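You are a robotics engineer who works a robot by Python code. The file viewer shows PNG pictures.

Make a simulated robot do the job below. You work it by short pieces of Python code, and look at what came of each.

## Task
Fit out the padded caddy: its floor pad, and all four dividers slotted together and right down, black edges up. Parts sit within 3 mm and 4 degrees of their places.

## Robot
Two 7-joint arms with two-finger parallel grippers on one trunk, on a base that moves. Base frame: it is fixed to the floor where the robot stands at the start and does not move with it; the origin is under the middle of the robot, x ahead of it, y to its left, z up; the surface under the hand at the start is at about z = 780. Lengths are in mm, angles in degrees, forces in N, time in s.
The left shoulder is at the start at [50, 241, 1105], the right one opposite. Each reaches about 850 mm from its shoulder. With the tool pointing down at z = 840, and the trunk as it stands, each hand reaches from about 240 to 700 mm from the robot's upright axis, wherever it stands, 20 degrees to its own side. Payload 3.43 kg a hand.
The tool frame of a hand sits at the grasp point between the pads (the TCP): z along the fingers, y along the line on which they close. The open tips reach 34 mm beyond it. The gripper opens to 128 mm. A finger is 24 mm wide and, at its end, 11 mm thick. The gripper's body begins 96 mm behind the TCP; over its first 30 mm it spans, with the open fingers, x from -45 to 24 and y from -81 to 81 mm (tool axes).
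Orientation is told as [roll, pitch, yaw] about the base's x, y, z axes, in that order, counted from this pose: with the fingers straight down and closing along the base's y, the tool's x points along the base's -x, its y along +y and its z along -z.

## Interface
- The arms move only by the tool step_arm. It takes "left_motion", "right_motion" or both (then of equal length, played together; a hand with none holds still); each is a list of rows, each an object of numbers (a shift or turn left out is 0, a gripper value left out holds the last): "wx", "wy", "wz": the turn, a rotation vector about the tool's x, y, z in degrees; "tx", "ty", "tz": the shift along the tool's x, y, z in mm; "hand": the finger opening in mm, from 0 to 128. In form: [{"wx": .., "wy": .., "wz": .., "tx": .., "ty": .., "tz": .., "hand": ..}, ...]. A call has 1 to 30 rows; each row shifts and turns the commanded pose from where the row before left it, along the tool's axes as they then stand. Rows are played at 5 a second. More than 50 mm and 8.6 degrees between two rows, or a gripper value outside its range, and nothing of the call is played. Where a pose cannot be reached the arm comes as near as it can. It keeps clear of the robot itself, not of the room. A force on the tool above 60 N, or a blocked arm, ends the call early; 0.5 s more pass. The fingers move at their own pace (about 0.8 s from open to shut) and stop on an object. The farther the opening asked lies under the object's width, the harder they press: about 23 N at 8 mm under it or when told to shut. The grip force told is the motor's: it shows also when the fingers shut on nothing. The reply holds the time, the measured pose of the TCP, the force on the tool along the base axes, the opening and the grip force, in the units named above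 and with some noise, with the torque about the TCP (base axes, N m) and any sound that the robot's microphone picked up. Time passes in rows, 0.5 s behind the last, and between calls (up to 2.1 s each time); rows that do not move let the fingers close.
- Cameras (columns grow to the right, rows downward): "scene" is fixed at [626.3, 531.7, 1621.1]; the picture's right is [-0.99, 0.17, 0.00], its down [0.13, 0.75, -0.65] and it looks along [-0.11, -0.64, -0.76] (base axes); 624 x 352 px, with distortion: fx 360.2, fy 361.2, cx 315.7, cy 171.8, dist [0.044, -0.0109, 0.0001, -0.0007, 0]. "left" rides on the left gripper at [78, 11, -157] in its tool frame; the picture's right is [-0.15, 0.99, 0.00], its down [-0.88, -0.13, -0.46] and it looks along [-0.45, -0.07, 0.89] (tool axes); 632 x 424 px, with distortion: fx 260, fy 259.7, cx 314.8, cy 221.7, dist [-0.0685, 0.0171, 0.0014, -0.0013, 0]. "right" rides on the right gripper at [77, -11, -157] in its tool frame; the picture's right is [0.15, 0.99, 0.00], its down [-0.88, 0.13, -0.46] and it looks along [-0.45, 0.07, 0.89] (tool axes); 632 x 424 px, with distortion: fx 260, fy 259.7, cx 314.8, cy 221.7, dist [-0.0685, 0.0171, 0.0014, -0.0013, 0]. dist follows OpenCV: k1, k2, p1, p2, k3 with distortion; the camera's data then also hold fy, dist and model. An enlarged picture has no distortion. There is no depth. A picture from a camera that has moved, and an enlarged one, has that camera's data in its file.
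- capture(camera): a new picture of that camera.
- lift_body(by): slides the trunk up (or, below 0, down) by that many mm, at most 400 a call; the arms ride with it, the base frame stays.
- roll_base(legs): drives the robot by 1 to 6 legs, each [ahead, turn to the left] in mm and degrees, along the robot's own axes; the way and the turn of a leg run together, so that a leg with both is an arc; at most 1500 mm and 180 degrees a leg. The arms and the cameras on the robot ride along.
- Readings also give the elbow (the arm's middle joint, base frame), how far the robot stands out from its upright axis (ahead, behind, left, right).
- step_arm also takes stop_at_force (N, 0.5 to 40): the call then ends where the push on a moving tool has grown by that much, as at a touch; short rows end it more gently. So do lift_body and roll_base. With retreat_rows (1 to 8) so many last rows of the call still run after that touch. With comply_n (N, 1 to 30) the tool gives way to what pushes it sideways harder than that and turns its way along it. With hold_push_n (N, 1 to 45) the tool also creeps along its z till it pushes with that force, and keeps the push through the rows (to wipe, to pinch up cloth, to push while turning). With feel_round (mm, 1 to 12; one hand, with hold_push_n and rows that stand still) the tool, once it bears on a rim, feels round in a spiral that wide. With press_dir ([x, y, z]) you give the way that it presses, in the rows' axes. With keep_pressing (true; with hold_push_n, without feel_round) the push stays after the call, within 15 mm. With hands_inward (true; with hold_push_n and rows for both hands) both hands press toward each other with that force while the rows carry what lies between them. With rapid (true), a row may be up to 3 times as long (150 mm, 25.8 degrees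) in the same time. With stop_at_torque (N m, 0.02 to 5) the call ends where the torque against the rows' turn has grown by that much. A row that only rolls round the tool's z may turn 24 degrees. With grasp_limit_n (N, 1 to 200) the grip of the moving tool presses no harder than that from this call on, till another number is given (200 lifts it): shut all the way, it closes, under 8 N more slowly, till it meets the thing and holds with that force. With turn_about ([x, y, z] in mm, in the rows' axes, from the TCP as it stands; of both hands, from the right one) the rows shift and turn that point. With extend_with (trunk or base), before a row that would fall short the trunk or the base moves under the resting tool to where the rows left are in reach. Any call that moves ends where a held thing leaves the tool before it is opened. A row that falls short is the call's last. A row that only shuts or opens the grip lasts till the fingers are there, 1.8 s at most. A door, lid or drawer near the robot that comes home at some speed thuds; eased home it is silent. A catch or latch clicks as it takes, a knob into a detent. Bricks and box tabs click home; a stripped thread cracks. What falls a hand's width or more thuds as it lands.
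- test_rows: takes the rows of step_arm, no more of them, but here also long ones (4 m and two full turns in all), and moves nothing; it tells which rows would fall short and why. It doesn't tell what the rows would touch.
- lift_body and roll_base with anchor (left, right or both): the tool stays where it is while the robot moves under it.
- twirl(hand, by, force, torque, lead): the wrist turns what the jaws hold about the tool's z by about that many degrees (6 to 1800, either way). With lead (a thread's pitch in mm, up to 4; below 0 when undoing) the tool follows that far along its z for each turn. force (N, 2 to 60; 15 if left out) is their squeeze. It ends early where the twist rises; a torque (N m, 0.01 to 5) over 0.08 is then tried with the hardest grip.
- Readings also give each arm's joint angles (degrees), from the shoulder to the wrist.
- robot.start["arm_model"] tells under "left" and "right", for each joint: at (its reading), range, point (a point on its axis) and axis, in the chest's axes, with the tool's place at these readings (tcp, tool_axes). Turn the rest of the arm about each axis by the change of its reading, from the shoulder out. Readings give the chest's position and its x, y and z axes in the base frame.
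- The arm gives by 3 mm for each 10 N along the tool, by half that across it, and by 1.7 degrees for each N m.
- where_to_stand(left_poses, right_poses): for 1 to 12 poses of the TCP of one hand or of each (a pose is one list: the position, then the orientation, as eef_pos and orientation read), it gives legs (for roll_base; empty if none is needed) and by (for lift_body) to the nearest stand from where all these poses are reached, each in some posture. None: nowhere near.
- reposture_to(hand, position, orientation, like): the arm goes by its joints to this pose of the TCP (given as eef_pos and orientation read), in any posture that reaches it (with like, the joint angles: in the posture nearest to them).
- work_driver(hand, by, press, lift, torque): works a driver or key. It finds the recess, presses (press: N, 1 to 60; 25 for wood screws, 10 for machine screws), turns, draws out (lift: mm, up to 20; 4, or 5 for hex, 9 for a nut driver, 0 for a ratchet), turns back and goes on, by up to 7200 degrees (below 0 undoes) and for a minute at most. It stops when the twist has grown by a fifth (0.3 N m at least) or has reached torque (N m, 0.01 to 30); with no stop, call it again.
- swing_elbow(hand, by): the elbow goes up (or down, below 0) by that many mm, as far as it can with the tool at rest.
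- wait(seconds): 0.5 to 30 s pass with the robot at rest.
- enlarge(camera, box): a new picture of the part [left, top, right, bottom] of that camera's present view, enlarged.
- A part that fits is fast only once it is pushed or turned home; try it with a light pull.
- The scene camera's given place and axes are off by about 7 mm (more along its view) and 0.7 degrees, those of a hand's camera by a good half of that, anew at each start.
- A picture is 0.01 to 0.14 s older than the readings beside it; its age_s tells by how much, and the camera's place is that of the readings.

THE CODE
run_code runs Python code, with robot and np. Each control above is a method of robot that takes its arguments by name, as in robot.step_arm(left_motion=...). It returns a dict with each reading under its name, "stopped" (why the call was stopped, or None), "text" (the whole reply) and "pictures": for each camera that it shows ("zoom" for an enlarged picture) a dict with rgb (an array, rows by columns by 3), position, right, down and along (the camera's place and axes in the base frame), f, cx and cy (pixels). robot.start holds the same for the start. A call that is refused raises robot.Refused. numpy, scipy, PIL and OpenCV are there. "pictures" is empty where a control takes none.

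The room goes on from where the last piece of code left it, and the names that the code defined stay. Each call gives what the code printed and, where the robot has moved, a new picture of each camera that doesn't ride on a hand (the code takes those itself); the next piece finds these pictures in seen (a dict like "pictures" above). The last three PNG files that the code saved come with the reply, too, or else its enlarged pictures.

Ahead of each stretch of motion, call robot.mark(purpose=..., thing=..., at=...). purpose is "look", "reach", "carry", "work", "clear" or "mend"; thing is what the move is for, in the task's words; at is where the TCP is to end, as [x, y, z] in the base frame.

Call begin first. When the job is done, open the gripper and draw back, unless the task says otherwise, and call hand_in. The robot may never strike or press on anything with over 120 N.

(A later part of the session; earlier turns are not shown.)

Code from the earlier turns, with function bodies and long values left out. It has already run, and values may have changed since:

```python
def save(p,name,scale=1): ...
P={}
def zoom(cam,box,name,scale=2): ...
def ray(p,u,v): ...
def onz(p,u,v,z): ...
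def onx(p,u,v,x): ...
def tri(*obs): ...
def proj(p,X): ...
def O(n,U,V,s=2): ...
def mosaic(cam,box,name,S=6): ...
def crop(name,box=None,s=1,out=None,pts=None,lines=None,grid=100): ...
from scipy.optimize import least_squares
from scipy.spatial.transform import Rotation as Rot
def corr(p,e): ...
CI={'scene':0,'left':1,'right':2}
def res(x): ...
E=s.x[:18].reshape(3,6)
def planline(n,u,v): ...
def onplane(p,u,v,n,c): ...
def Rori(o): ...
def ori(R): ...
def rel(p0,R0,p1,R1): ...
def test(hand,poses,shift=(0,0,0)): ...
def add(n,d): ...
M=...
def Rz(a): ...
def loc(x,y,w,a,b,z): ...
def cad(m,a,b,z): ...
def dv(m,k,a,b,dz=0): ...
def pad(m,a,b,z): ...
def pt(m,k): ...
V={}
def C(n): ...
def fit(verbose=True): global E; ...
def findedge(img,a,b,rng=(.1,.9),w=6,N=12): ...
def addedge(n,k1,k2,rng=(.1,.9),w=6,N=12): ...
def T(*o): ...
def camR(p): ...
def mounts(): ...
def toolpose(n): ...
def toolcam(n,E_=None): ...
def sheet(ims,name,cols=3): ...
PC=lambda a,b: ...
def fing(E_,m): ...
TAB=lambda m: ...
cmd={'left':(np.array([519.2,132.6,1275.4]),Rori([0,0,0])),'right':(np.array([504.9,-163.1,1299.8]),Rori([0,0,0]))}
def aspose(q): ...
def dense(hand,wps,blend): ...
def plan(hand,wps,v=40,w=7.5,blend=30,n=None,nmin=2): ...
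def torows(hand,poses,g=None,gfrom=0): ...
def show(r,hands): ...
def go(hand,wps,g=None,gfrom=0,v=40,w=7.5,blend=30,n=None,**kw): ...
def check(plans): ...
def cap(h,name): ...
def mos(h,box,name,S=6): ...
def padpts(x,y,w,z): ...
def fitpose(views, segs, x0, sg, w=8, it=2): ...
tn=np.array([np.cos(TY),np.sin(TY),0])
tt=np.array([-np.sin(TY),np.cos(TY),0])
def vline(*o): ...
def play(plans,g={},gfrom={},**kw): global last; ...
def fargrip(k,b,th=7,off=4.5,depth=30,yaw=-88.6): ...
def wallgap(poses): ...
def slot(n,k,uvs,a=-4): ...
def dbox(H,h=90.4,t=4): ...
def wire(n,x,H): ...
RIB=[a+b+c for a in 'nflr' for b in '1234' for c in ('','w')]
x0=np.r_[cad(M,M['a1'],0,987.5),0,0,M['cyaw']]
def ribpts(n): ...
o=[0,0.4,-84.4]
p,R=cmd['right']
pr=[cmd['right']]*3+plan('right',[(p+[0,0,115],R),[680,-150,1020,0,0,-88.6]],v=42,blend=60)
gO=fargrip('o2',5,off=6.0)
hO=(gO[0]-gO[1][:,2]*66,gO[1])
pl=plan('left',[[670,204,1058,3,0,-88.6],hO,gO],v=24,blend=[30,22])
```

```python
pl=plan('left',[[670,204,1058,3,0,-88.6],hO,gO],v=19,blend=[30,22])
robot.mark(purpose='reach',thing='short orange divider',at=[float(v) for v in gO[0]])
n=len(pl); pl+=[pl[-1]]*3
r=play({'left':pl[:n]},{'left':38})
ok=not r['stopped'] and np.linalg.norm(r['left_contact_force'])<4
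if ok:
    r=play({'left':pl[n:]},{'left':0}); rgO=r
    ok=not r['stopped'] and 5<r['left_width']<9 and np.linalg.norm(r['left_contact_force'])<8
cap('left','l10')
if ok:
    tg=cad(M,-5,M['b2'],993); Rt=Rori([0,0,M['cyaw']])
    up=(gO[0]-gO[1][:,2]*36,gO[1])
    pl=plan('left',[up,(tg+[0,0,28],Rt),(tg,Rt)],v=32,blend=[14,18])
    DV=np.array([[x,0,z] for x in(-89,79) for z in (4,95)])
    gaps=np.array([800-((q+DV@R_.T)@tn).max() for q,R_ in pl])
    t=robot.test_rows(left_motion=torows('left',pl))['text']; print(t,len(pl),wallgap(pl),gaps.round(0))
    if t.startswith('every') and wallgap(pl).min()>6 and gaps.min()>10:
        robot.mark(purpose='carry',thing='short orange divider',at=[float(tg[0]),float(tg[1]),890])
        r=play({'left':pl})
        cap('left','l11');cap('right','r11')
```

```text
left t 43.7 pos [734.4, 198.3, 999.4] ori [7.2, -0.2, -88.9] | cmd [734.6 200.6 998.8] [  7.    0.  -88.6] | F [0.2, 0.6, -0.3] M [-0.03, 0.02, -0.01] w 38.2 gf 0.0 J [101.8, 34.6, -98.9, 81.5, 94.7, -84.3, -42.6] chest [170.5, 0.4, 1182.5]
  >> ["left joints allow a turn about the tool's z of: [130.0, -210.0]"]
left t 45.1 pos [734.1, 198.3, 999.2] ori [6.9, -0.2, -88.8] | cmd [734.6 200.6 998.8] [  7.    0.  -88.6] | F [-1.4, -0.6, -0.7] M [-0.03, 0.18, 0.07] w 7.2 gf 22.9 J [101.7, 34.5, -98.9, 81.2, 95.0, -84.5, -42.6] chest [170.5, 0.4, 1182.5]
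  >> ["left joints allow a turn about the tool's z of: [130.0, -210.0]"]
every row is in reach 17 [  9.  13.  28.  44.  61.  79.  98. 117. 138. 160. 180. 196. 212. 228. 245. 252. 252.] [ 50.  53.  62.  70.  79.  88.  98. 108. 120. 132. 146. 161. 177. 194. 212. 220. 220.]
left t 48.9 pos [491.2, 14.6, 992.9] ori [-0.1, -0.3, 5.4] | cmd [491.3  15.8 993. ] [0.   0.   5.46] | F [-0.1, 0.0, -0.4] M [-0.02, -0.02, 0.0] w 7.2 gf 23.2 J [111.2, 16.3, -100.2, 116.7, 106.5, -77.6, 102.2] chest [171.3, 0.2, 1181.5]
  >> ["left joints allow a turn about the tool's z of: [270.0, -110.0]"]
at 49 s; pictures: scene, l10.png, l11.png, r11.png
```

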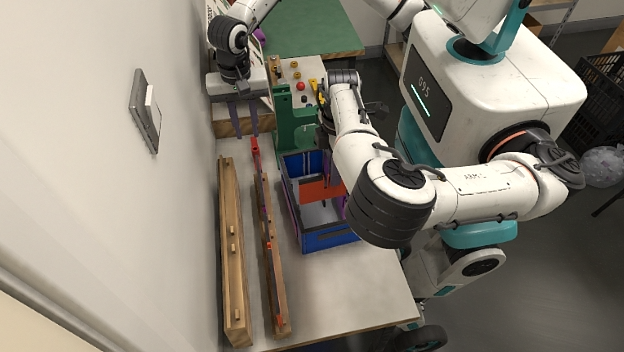

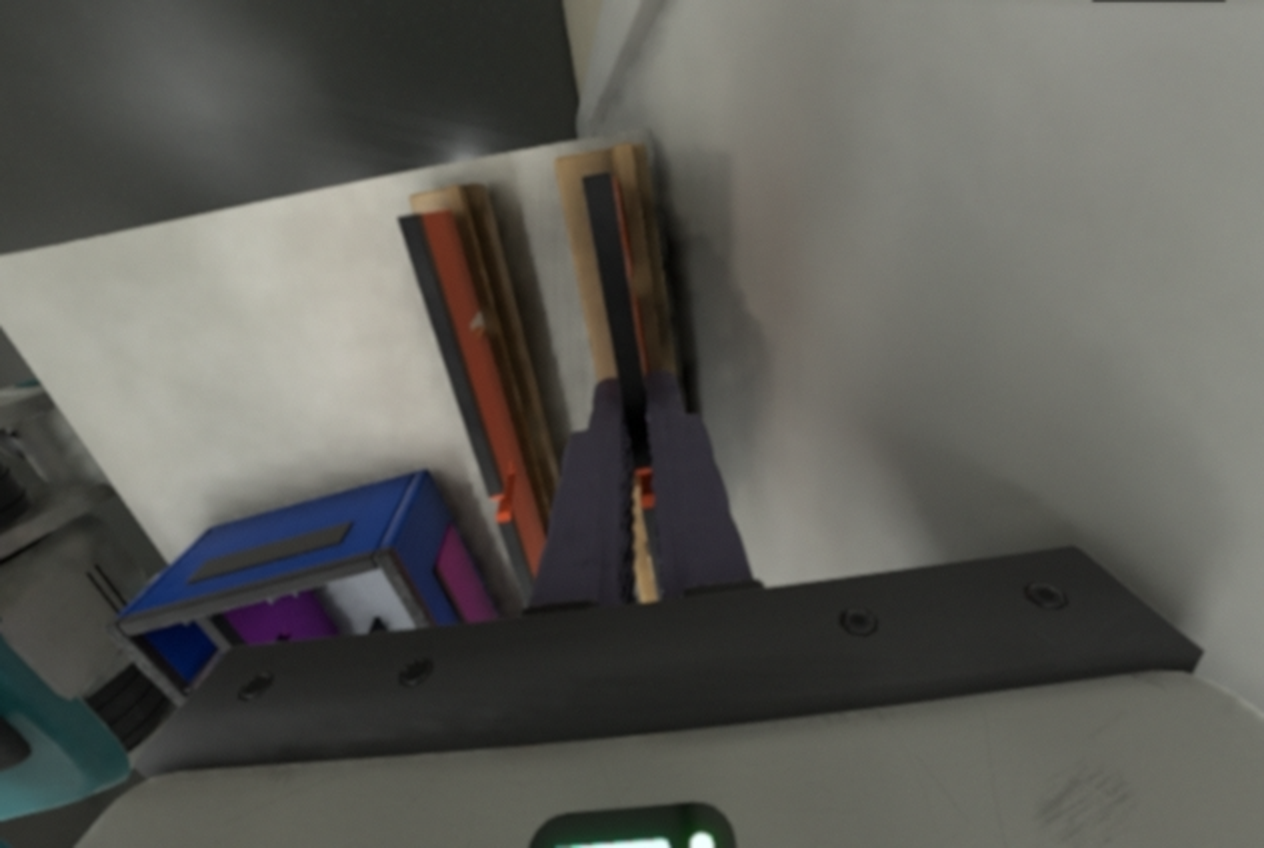

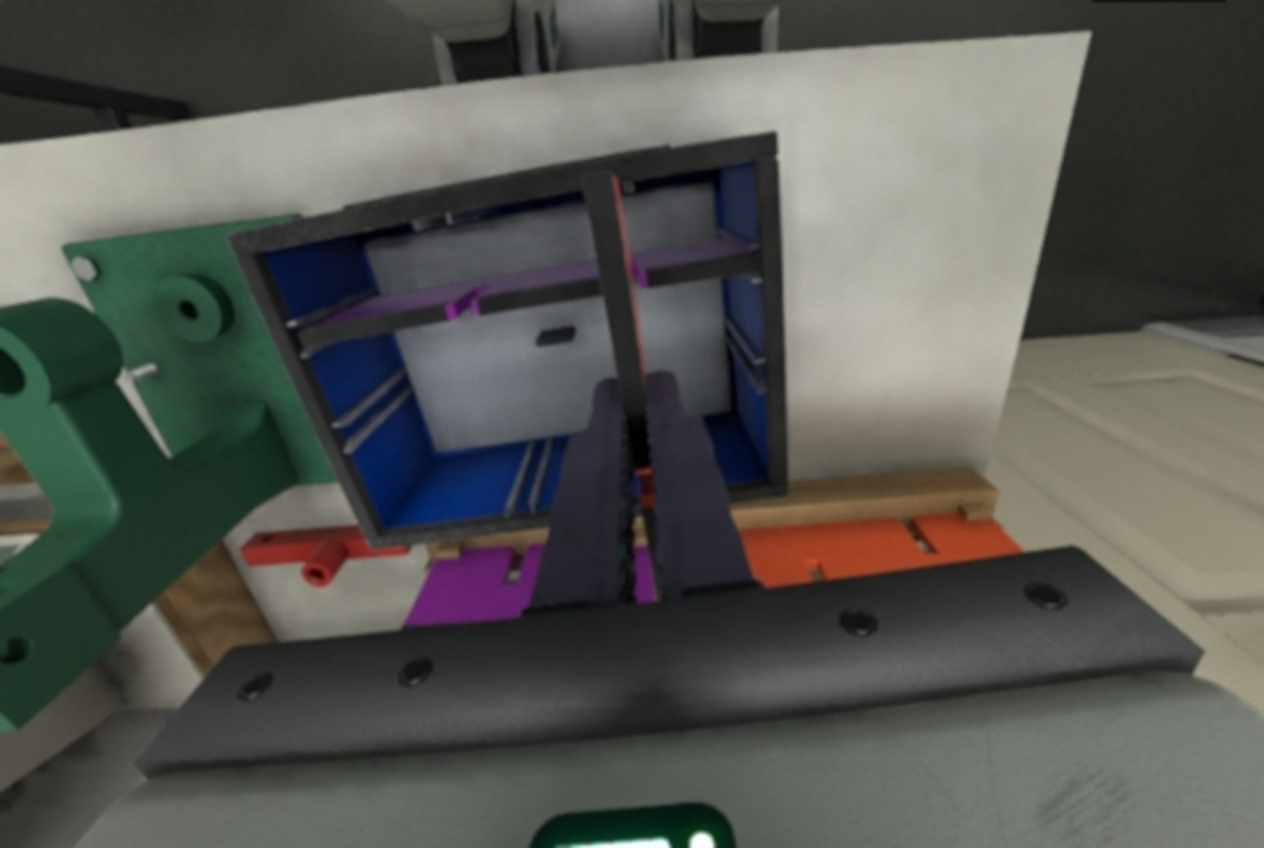

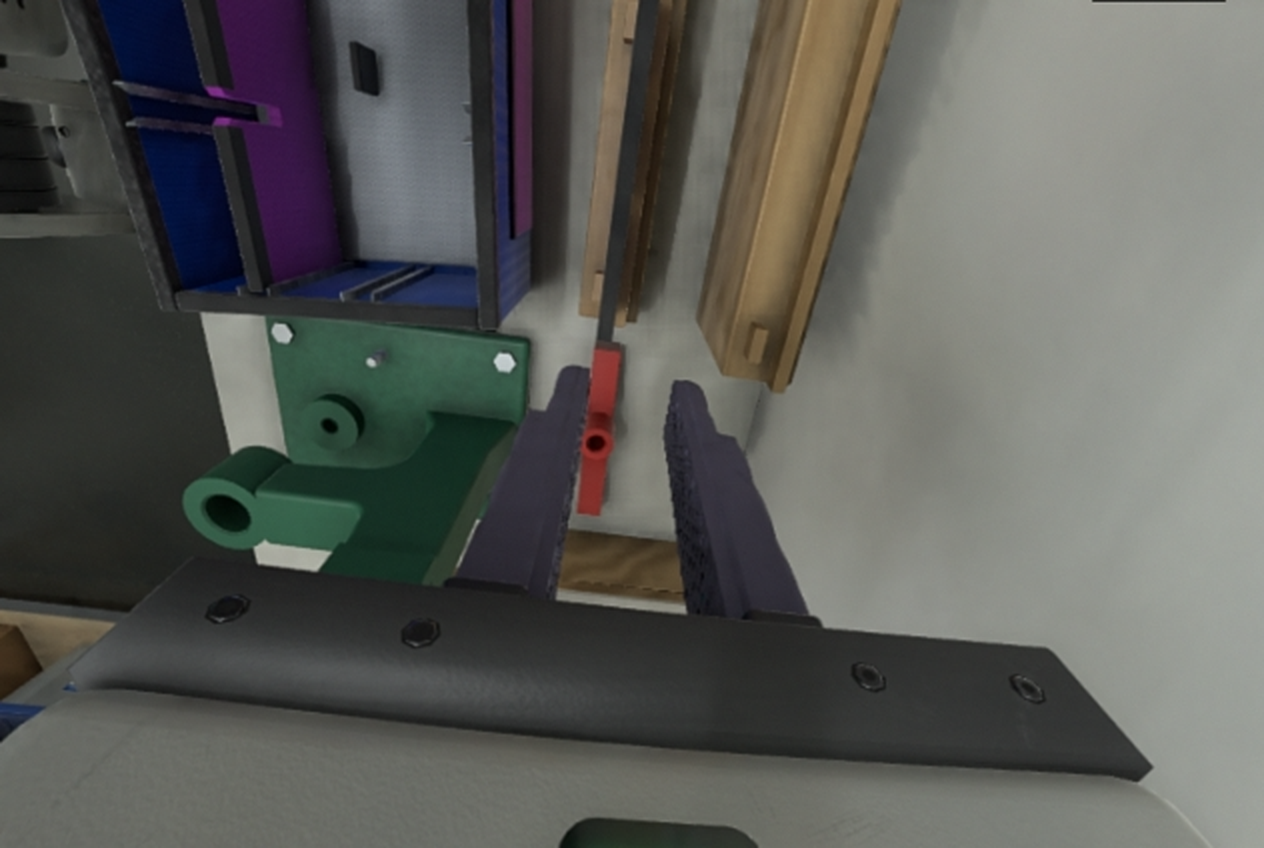

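```python
mos('left',[105,55,405,285],'L11',S=5); mosaic('scene',[275,140,365,250],'S11')
x0=np.r_[cad(M,0,M['b2'],988.5),0,0,M['cyaw']+90]
xa=np.r_[cad(M,M['a1'],0,885.5),0,0,M['cyaw']]
crop('L11',pts=ribpts('L11'),lines=wire('L11',x0,M['HS'])+wire('L11',xa,M['HL'])[:4])
crop('S11',s=2,pts=ribpts('S11'),lines=wire('S11',x0,M['HS']),grid=50)
def bright(n,g=0.55):
    q=dict(P[n]); q['rgb']=(255*(P[n]['rgb']/255.)**g).astype(np.uint8); P[n+'b']=q; return n+'b'
ks=['n1','n2','n4','r1w','r2w','r3w','r4w','l2w','l3w','l4w','f1w','f2w']
pts=list(proj(C('L11'),[pt(M,k) for k in ks]))+list(proj(C('L11'),[cad(M,-M['HS'],M['b2'],988.5),cad(M,18,M['b2'],988.5),cad(M,-40,M['b2']+8,885.5)]))
print(dict(zip(ks,np.round(pts,1).tolist())))
sheet([crop(bright('L11'),(u-60,v-60,u+60,v+60),3,False,grid=20) for u,v in pts],'a',5)
print(toolpose('L11')[0],ori(toolpose('L11')[1]),toolpose('l10')[0],ori(toolpose('l10')[1]))
```

```text
L11 12 (1216, 1605, 3) pos sd [0. 0. 0.]
S11 3 (656, 629, 3) pos sd [0. 0. 0.]
{'n1': [570.6, 335.6], 'n2': [660.9, 319.8], 'n4': [1124.0, 238.8], 'r1w': [233.2, 575.3], 'r2w': [272.2, 658.1], 'r3w': [356.5, 837.8], 'r4w': [388.7, 906.3], 'l2w': [1452.9, 469.6], 'l3w': [1460.8, 673.5], 'l4w': [1463.8, 750.8], 'f1w': [808.3, 1070.4], 'f2w': [877.9, 1061.2]}
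[490.73  15.58 993.11] [-0.02 -0.3   5.47] [733.35 197.53 999.5 ] [  7.02  -0.14 -88.75]
at 49 s; pictures: L11.png, S11.png, a.png
```

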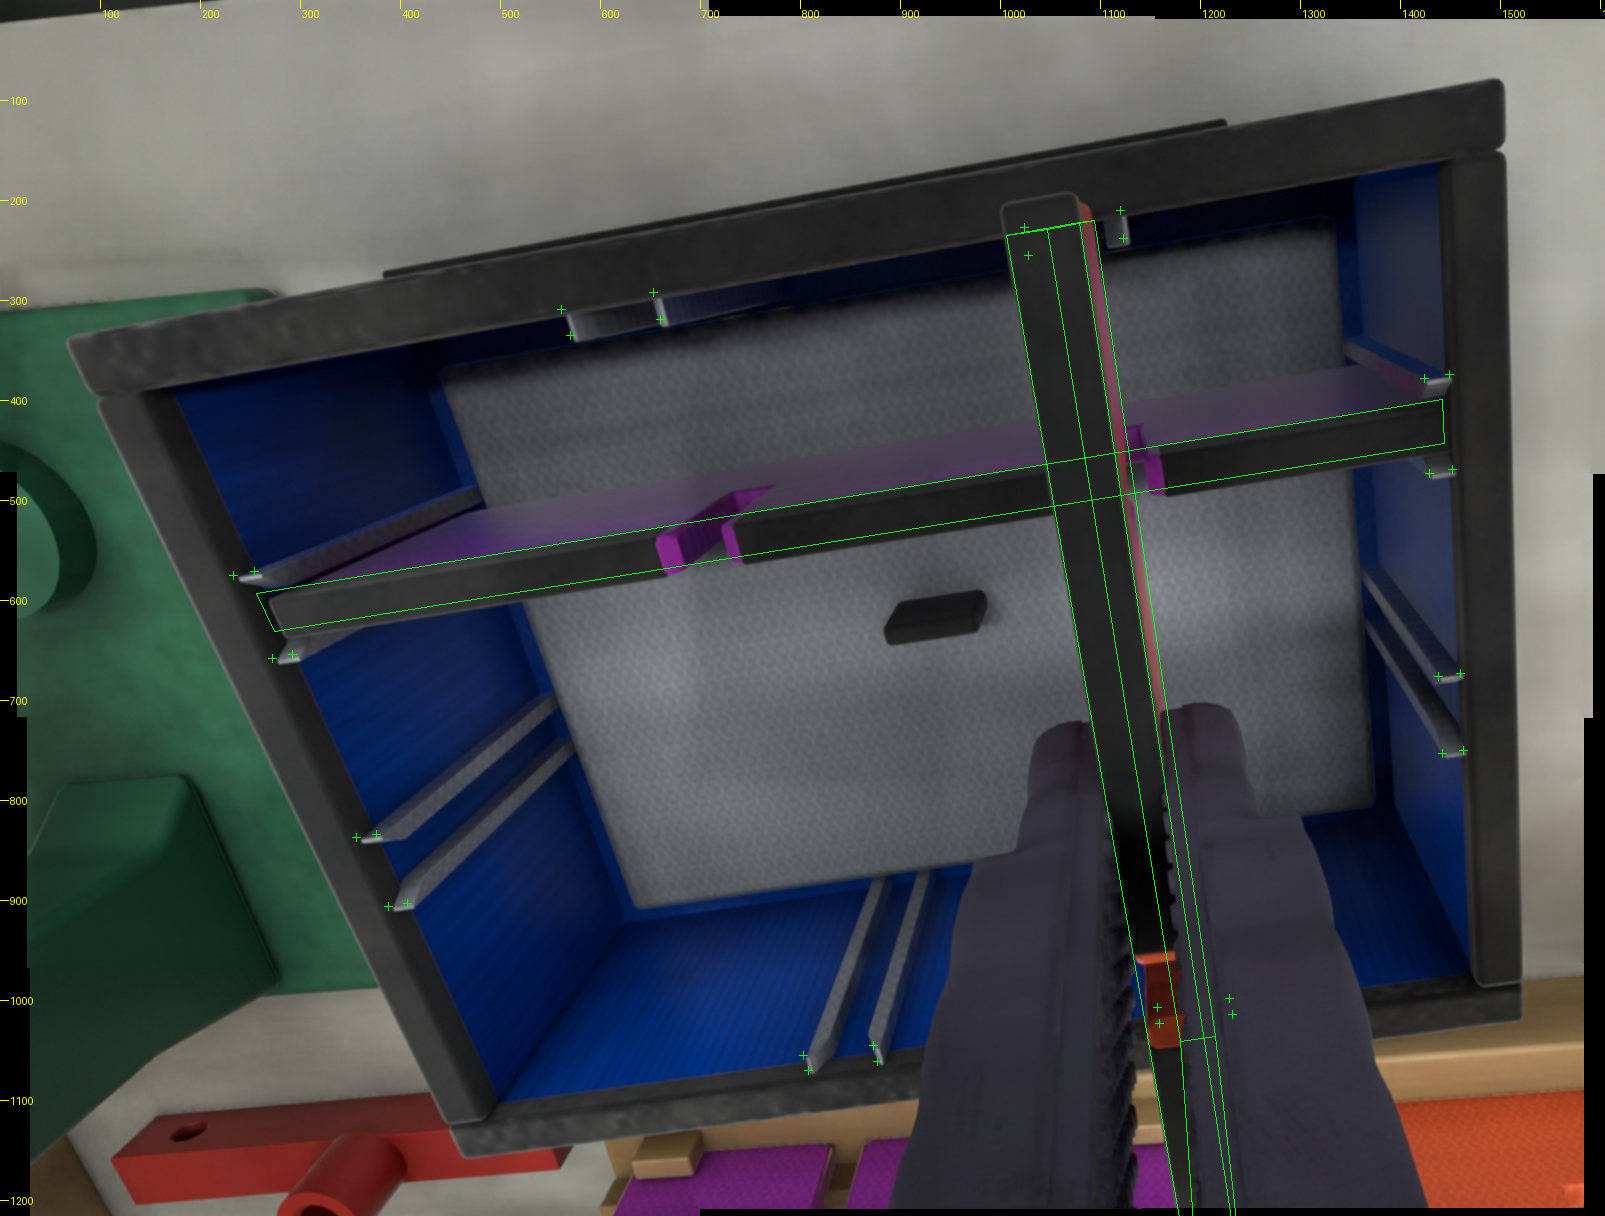

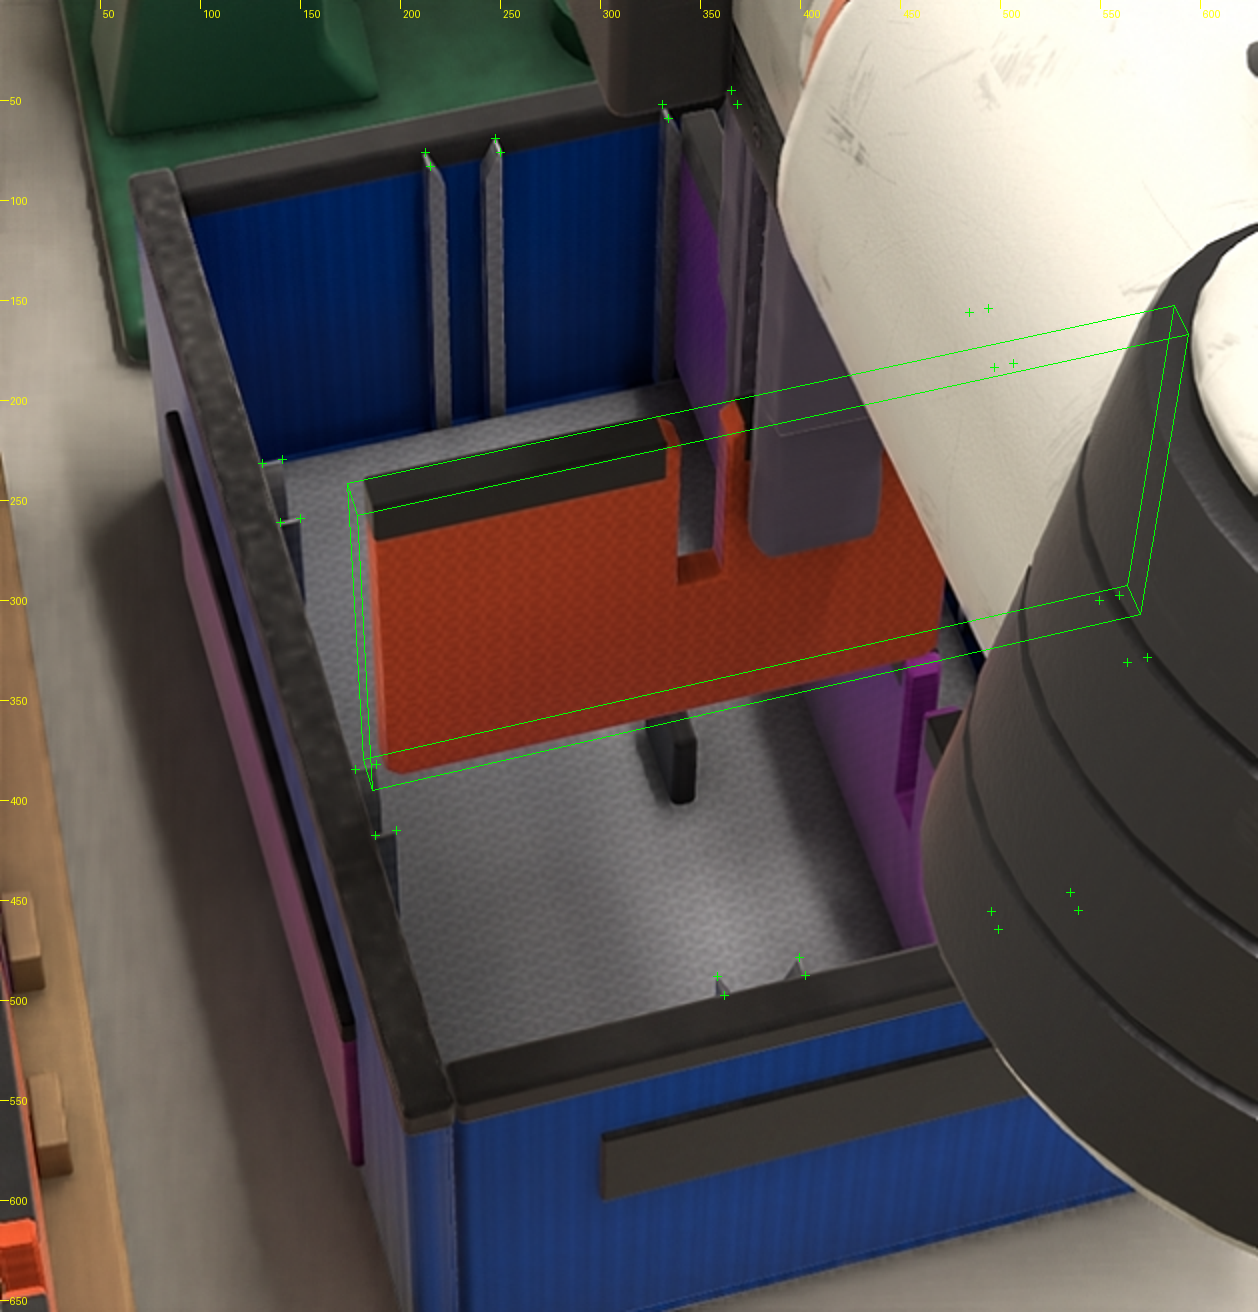

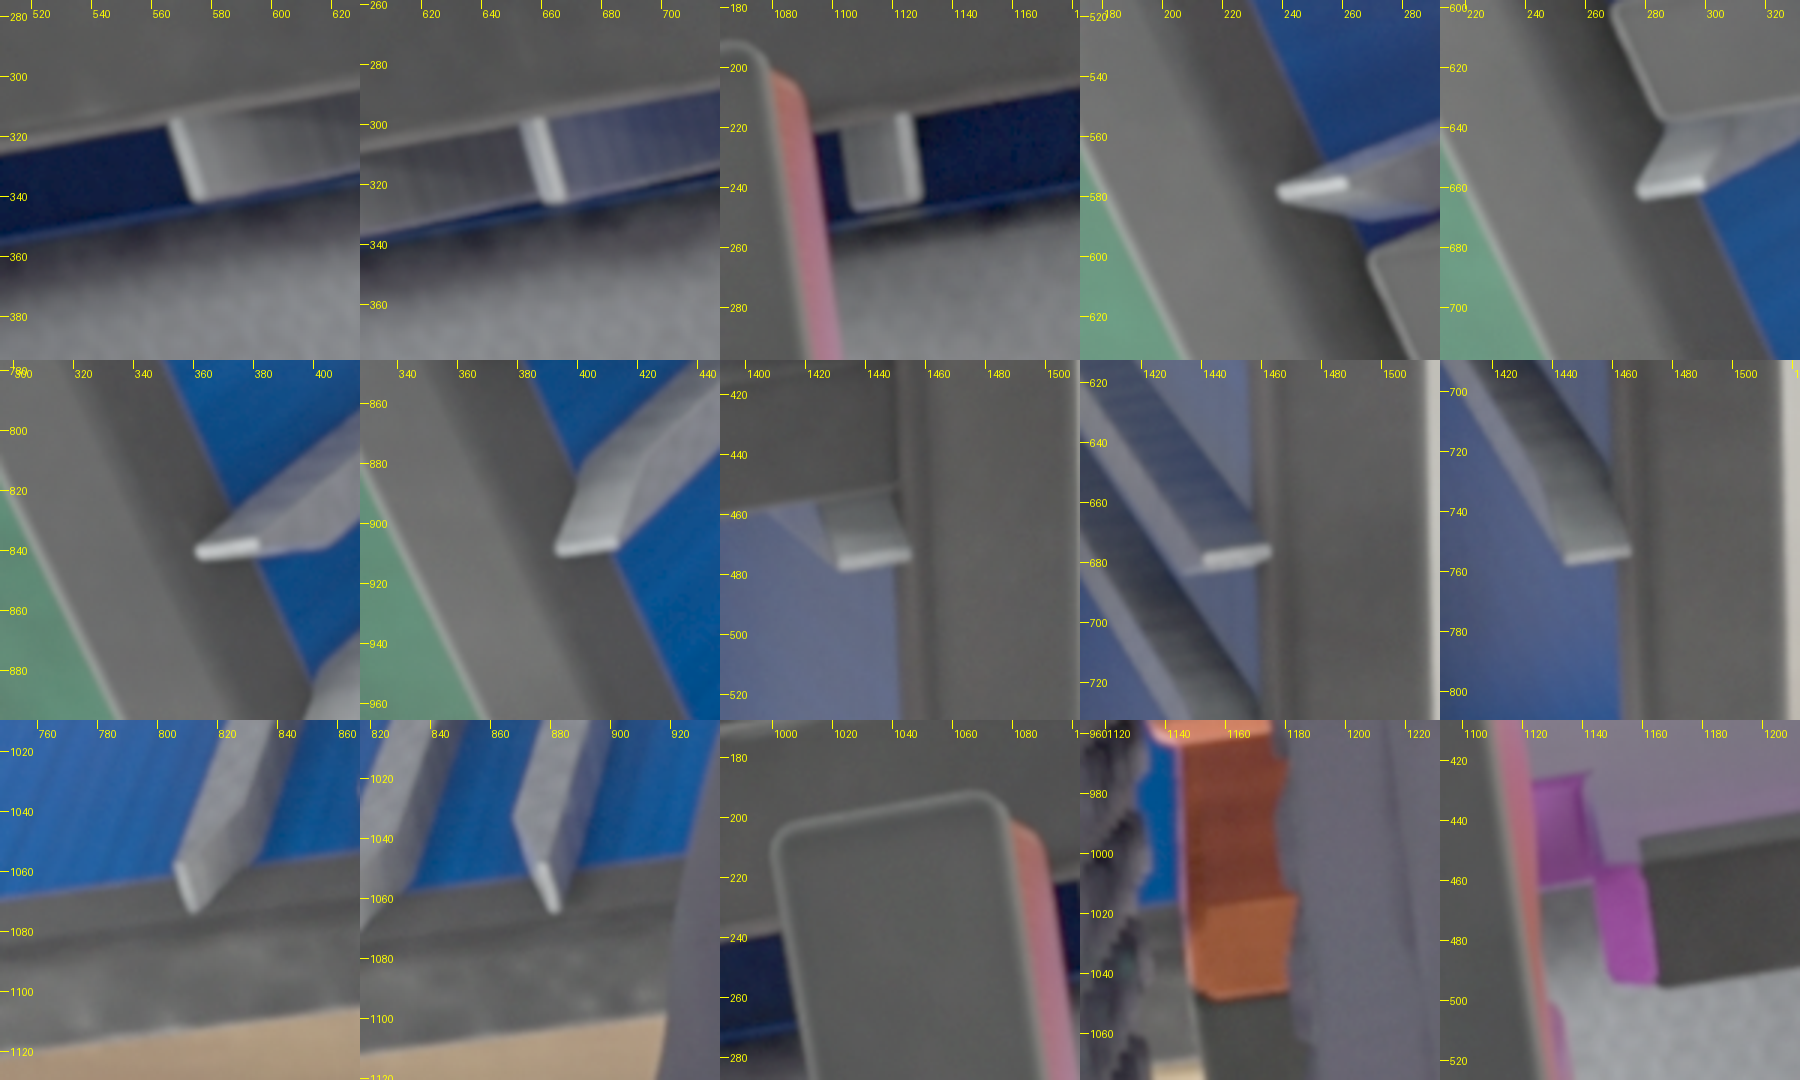

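```python
def reg(n,d):
    base=corr(P[n],E[CI[P[n]['cam']]]); X=[pt(M,k) for k in d]; U=np.array(list(d.values()),float)
    f=lambda v:np.r_[(proj(corr(base,v),X)-U).ravel(),v/[1,1,1,.15,.15,.15]]
    s=least_squares(f,np.zeros(6),loss='soft_l1'); V[n]=s.x; print(n,s.x,'rms',np.sqrt((f(s.x)[:-6]**2).mean()).round(2))
def incad(X): return (Rz(-M['cyaw'])@(np.array(X)-[M['cx'],M['cy'],0])).round(2)
reg('L11',dict(n1=(576,341),n2=(665,325.5),n4=(1128,244),r1w=(239,578.5),r2w=(278,661.5),r3w=(361.5,840.5),r4w=(393.5,909),l2w=(1455,473),l3w=(1463,676),l4w=(1466,753),f1w=(812,1073),f2w=(881,1064),l2=(1431,477),l3=(1441,679.5),l4=(1444,756)))
c=C('L11')
print('SO top end',incad(onz(c,999,204,989)),incad(onz(c,1077,190,989)),'want',-M['HS'],M['b2'])
print('SO bottom end',incad(onz(c,1090,199,900)),incad(onz(c,1165,705,899)))
print('SO slot mouth',incad(onz(c,1155,953,989)),incad(onz(c,1165,1047.5,989)))
print('LA slot edges',incad(onz(c,1165,496,885.5)),incad(onz(c,744,564,885.5)),incad(onz(c,667,576,885.5)),'end',incad(onz(c,285,639,885.5)))
c=C('S11')
print('scene: top',incad(onz(c,181,237,989)),incad(onz(c,186,252,989)),'bottom',incad(onz(c,193,388,898.6)))
print('LA top z',T(('L11',744,564),('r11',233/2,87/2)),T(('L11',285,639),('S11',340,58)))
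```

```text
L11 [-0.52 -0.1  -0.69  0.09 -0.03  0.03] rms 0.41
SO top end [-87.16  50.28 989.  ] [-87.17  58.71 989.  ] want -83.39689260200322 54.93755553344379
SO bottom end [-87.58  58.35 900.  ] [  2.4   58.27 899.  ]
SO slot mouth [  6.55  53.45 989.  ] [ 22.35  52.62 989.  ]
LA slot edges [-35.14  64.02 885.5 ] [-35.14 -20.7  885.5 ] [-35.22 -36.6  885.5 ] end [ -34.97 -117.78  885.5 ]
scene: top [ 80.21  50.01 989.  ] [ 80.15  57.56 989.  ] bottom [ 79.99  56.75 898.6 ]
LA top z (array([469.7, -62.3, 881.7]), [1.2, 1.2]) (array([ 477.8, -158.8,  885.4]), [0.2, 0.2])
at 49 s; pictures: none, as the robot has not moved
```

```python
p=cmd['left'][0]+Rz(M['cyaw'])@[3.65,1.2,0]; o=[0,0,M['cyaw']+0.2]
pl=plan('left',[[p[0],p[1],989,*o],[p[0],p[1],883,*o]],v=5,blend=2); print(len(pl))
r=play({'left':pl},stop_at_force=8)
cap('left','l12')
```

```text
25
left t 54.4 pos [495.0, 16.6, 890.9] ori [-0.1, -0.3, 5.4] | cmd [494.8  17.3 890.9] [0.   0.   5.66] | F [-0.3, -0.4, 1.7] M [-0.01, 0.01, 0.04] w 7.2 gf 22.7 J [100.7, 13.6, -110.8, 115.7, 91.5, -69.1, 105.4] chest [171.5, 0.6, 1183.7]
STOPPED stopped in row 25 (left hand): the force on the tool changed by as much as was asked; the commanded pose now lies on the row's line, as far along as the tool got
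  >> ["left joints allow a turn about the tool's z of: [270.0, -90.0]", "stopped in row 25 (left hand): the force on the tool changed by as much as was asked; the commanded pose now lies on the row's line, as far along as the tool got"]
at 54 s; pictures: scene, l12.png
```

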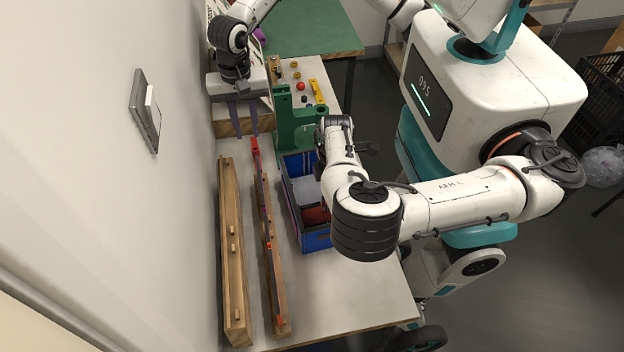

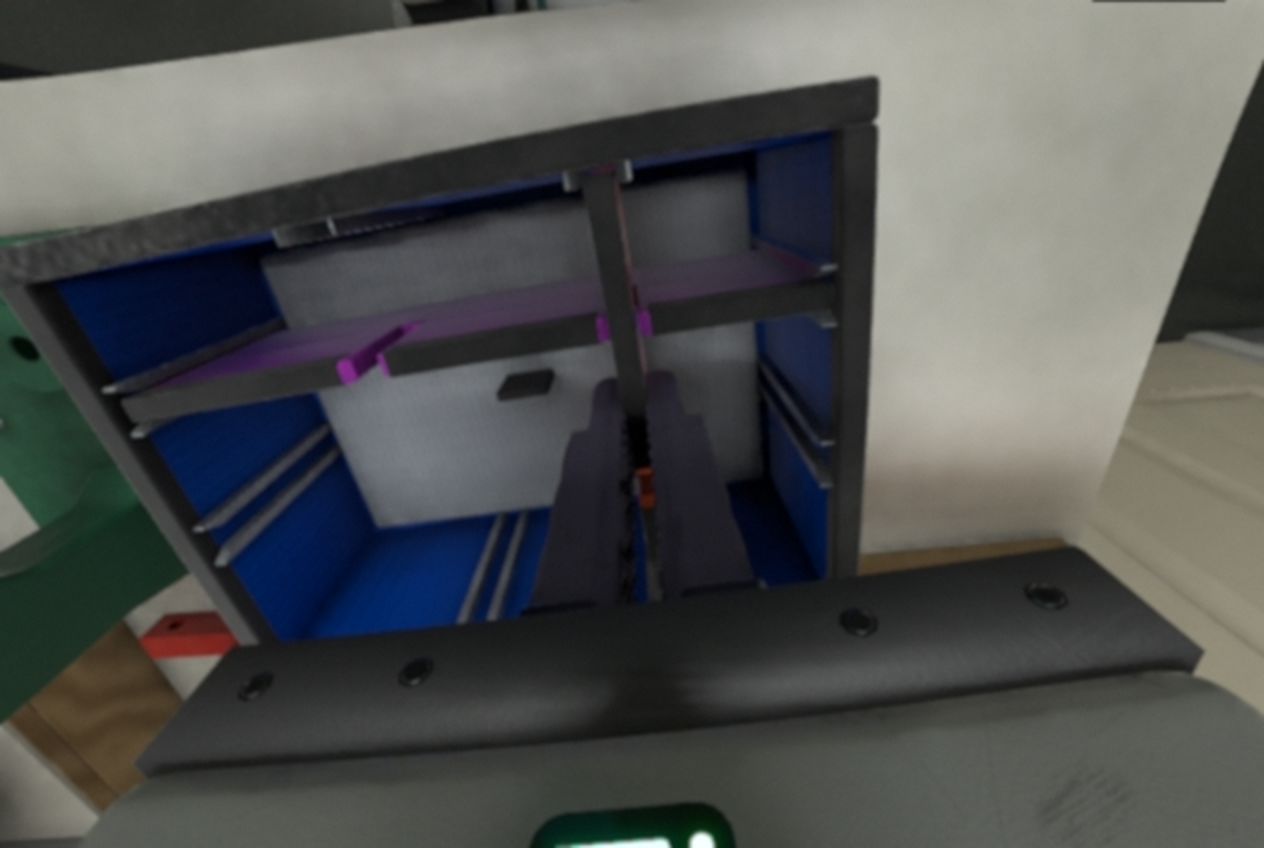

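```python
p,R=cmd['left']
gL=np.r_[dv(M,'o1',0,6.5,4),0,0,M['o1w']-90+0.15]
pl=plan('left',[(p+[0,0,88],R),gL+[0,0,74,0,0,0],gL],v=26,blend=[35,28])
t=robot.test_rows(left_motion=torows('left',pl))['text']; print(t,len(pl))
assert t.startswith('every')
robot.mark(purpose='clear',thing='short orange divider',at=[float(v) for v in p])
r=play({'left':[cmd['left']]*2},{'left':32})
assert r['left_width']>28
robot.mark(purpose='reach',thing='long orange divider',at=[float(v) for v in gL[:3]])
n=len(pl)
r=play({'left':pl+[pl[-1]]*4},{'left':0},{'left':n+1}); rgL=r
cap('left','l13')
if not r['stopped'] and 5<r['left_width']<9 and np.linalg.norm(r['left_contact_force'])<8:
    bg=tt@((np.array(r['left_eef_pos'])+toolpose('l13')[0])/2-dv(M,'o1',0,0)); print('gripped at b',bg)
    tg=cad(M,M['a2'],bg+1.0,993); Rt=Rori([0,0,M['cyaw']-90+0.2])
    pl=plan('left',[gL+[0,0,108,0,0,0],(tg+[0,0,29],Rt),(tg,Rt)],v=32,blend=[16,18])
    t=robot.test_rows(left_motion=torows('left',pl))['text']; print(t,len(pl))
    if t.startswith('every'):
        robot.mark(purpose='carry',thing='long orange divider',at=[float(tg[0]),float(tg[1]),890])
        r=play({'left':pl})
        cap('left','l14');cap('right','r14')
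```

```text
every row is in reach 20
left t 55.4 pos [495.3, 16.0, 890.6] ori [-0.1, -0.3, 5.4] | cmd [494.8  17.3 890.9] [0.   0.   5.66] | F [-0.9, -0.6, -0.2] M [-0.02, -0.03, 0.0] w 31.8 gf 0.0 J [100.7, 13.6, -110.9, 115.9, 91.4, -69.1, 105.6] chest [171.6, 0.6, 1183.8]
  >> ["left joints allow a turn about the tool's z of: [270.0, -90.0]"]
left t 60.9 pos [659.5, 163.2, 912.9] ori [0.1, -0.1, -88.5] | cmd [659.  165.1 913.9] [  0.     0.   -88.49] | F [-0.3, -0.8, 1.1] M [-0.03, 0.0, 0.01] w 7.2 gf 22.9 J [95.0, 35.2, -102.9, 94.0, 93.4, -79.5, -30.5] chest [171.6, 0.6, 1183.9]
  >> ["left joints allow a turn about the tool's z of: [140.0, -200.0]"]
gripped at b 4.365572203950553
every row is in reach 14
left t 64.1 pos [518.9, -31.3, 992.0] ori [0.1, 0.0, -84.7] | cmd [519.  -31.4 993. ] [  0.     0.   -84.34] | F [-0.9, 0.0, -1.0] M [-0.03, 0.01, 0.03] w 7.2 gf 23.1 J [105.1, 8.3, -96.3, 104.4, 103.4, -82.6, 9.7] chest [172.0, -0.1, 1183.3]
  >> ["left joints allow a turn about the tool's z of: [180.0, -200.0]"]
at 64 s; pictures: scene, l13.png, l14.png, r14.png
```

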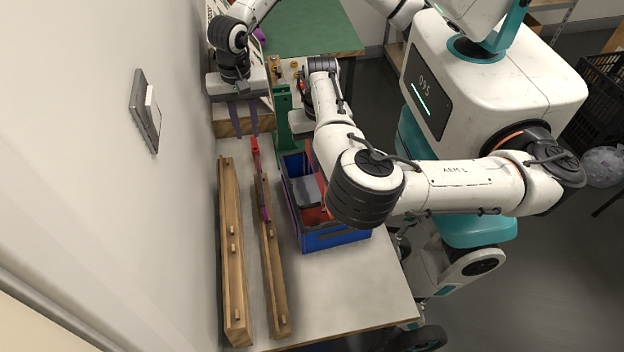

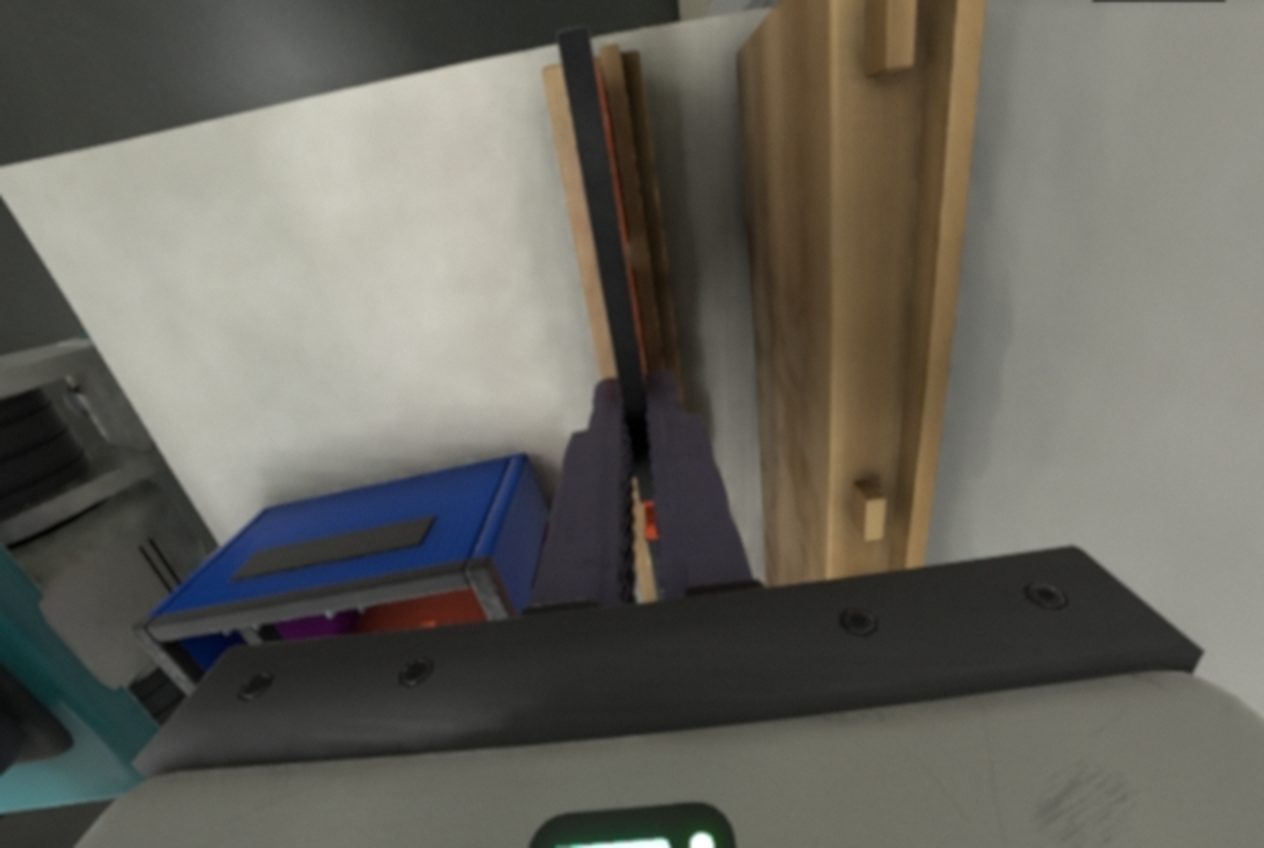

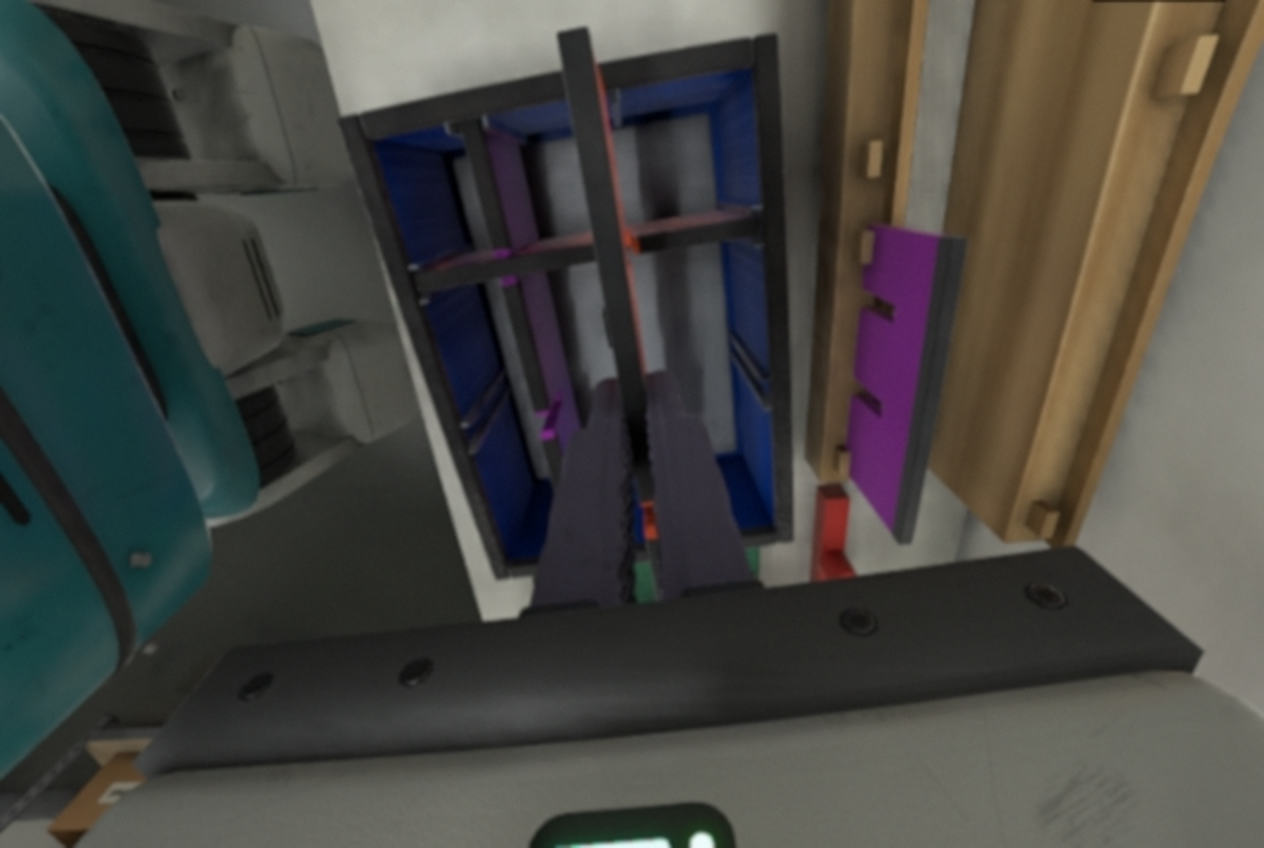

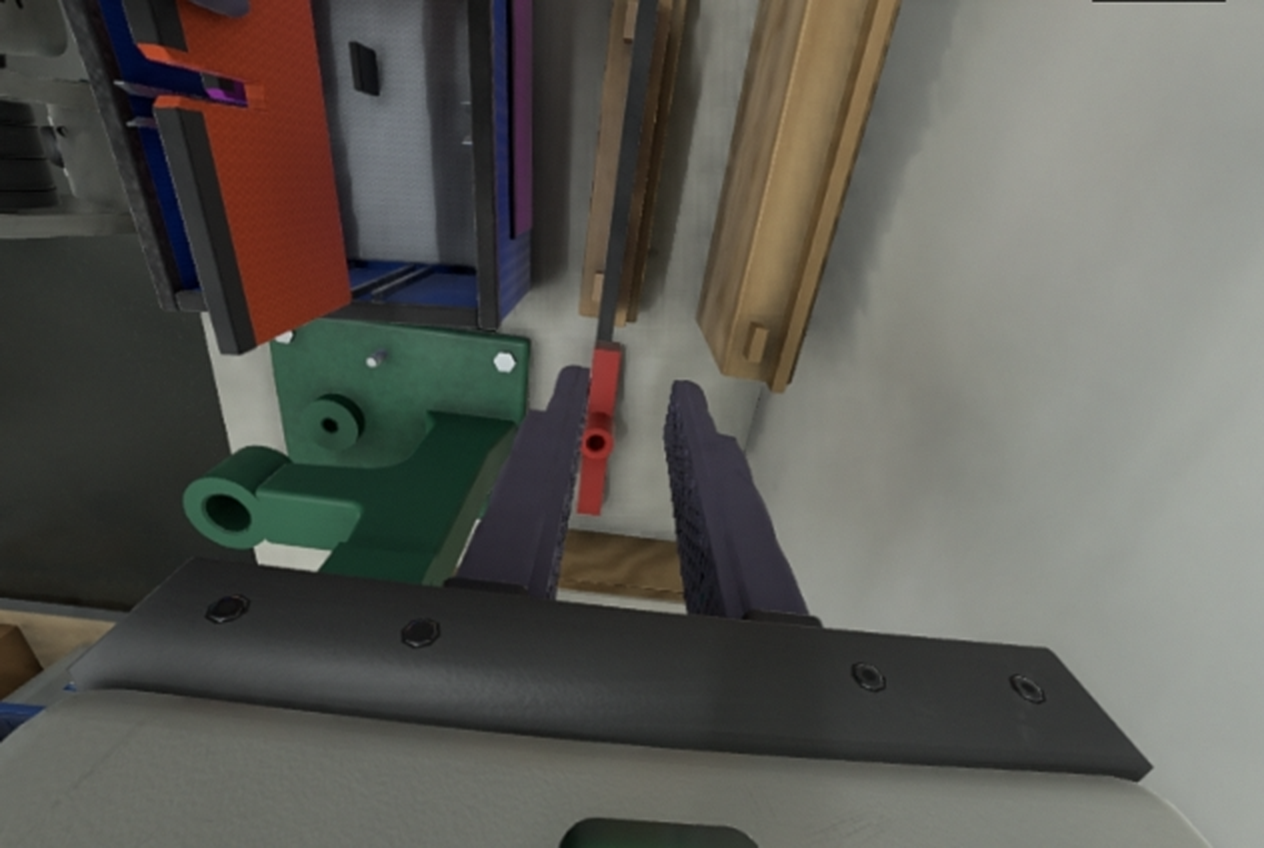

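```python
mos('left',[165,0,490,300],'L14',S=5); mos('right',[50,0,340,190],'R14',S=5)
x0=np.r_[cad(M,M['a2'],0,989),0,0,M['cyaw']]
crop('L14',pts=ribpts('L14'),lines=wire('L14',x0,M['HL']),s=.8)
crop('R14',pts=ribpts('R14'),lines=wire('R14',x0,M['HL']))
ims=[]
for n,ks,ex in [('L14',['l1w','l2w','l4w','n4w','n3w','n2w','f4w','f3w','f1w'],[cad(M,M['a2'],M['HL'],989)]),('R14',['n1w','n2w','r4w'],[cad(M,M['a2'],-M['HL'],989),cad(M,M['a2']+4,-M['HL'],898.6)])]:
    pts=proj(C(n),[pt(M,k) for k in ks]+ex); print(n,dict(zip(ks+['e1','e2'],pts.round(1).tolist())))
    ims+=[crop(bright(n),(u-60,v-60,u+60,v+60),3,False,grid=20) for u,v in pts]
sheet(ims,'a',5)
```

```text
L14 12 (1596, 1782, 3) pos sd [0. 0. 0.]
R14 9 (1035, 1588, 3) pos sd [0. 0. 0.]
L14 {'l1w': [346.0, 355.2], 'l2w': [444.5, 336.2], 'l4w': [786.2, 270.2], 'n4w': [257.2, 736.1], 'n3w': [287.9, 827.0], 'n2w': [393.7, 1139.8], 'f4w': [1154.5, 580.3], 'f3w': [1158.4, 680.4], 'f1w': [1174.6, 1097.0], 'e1': [681.2, 108.3]}
R14 {'n1w': [99.4, 339.9], 'n2w': [61.2, 224.6], 'r4w': [785.8, 836.5], 'e1': [418.0, 976.2], 'e2': [741.0, 841.3]}
at 64 s; pictures: L14.png, R14.png, a.png
```

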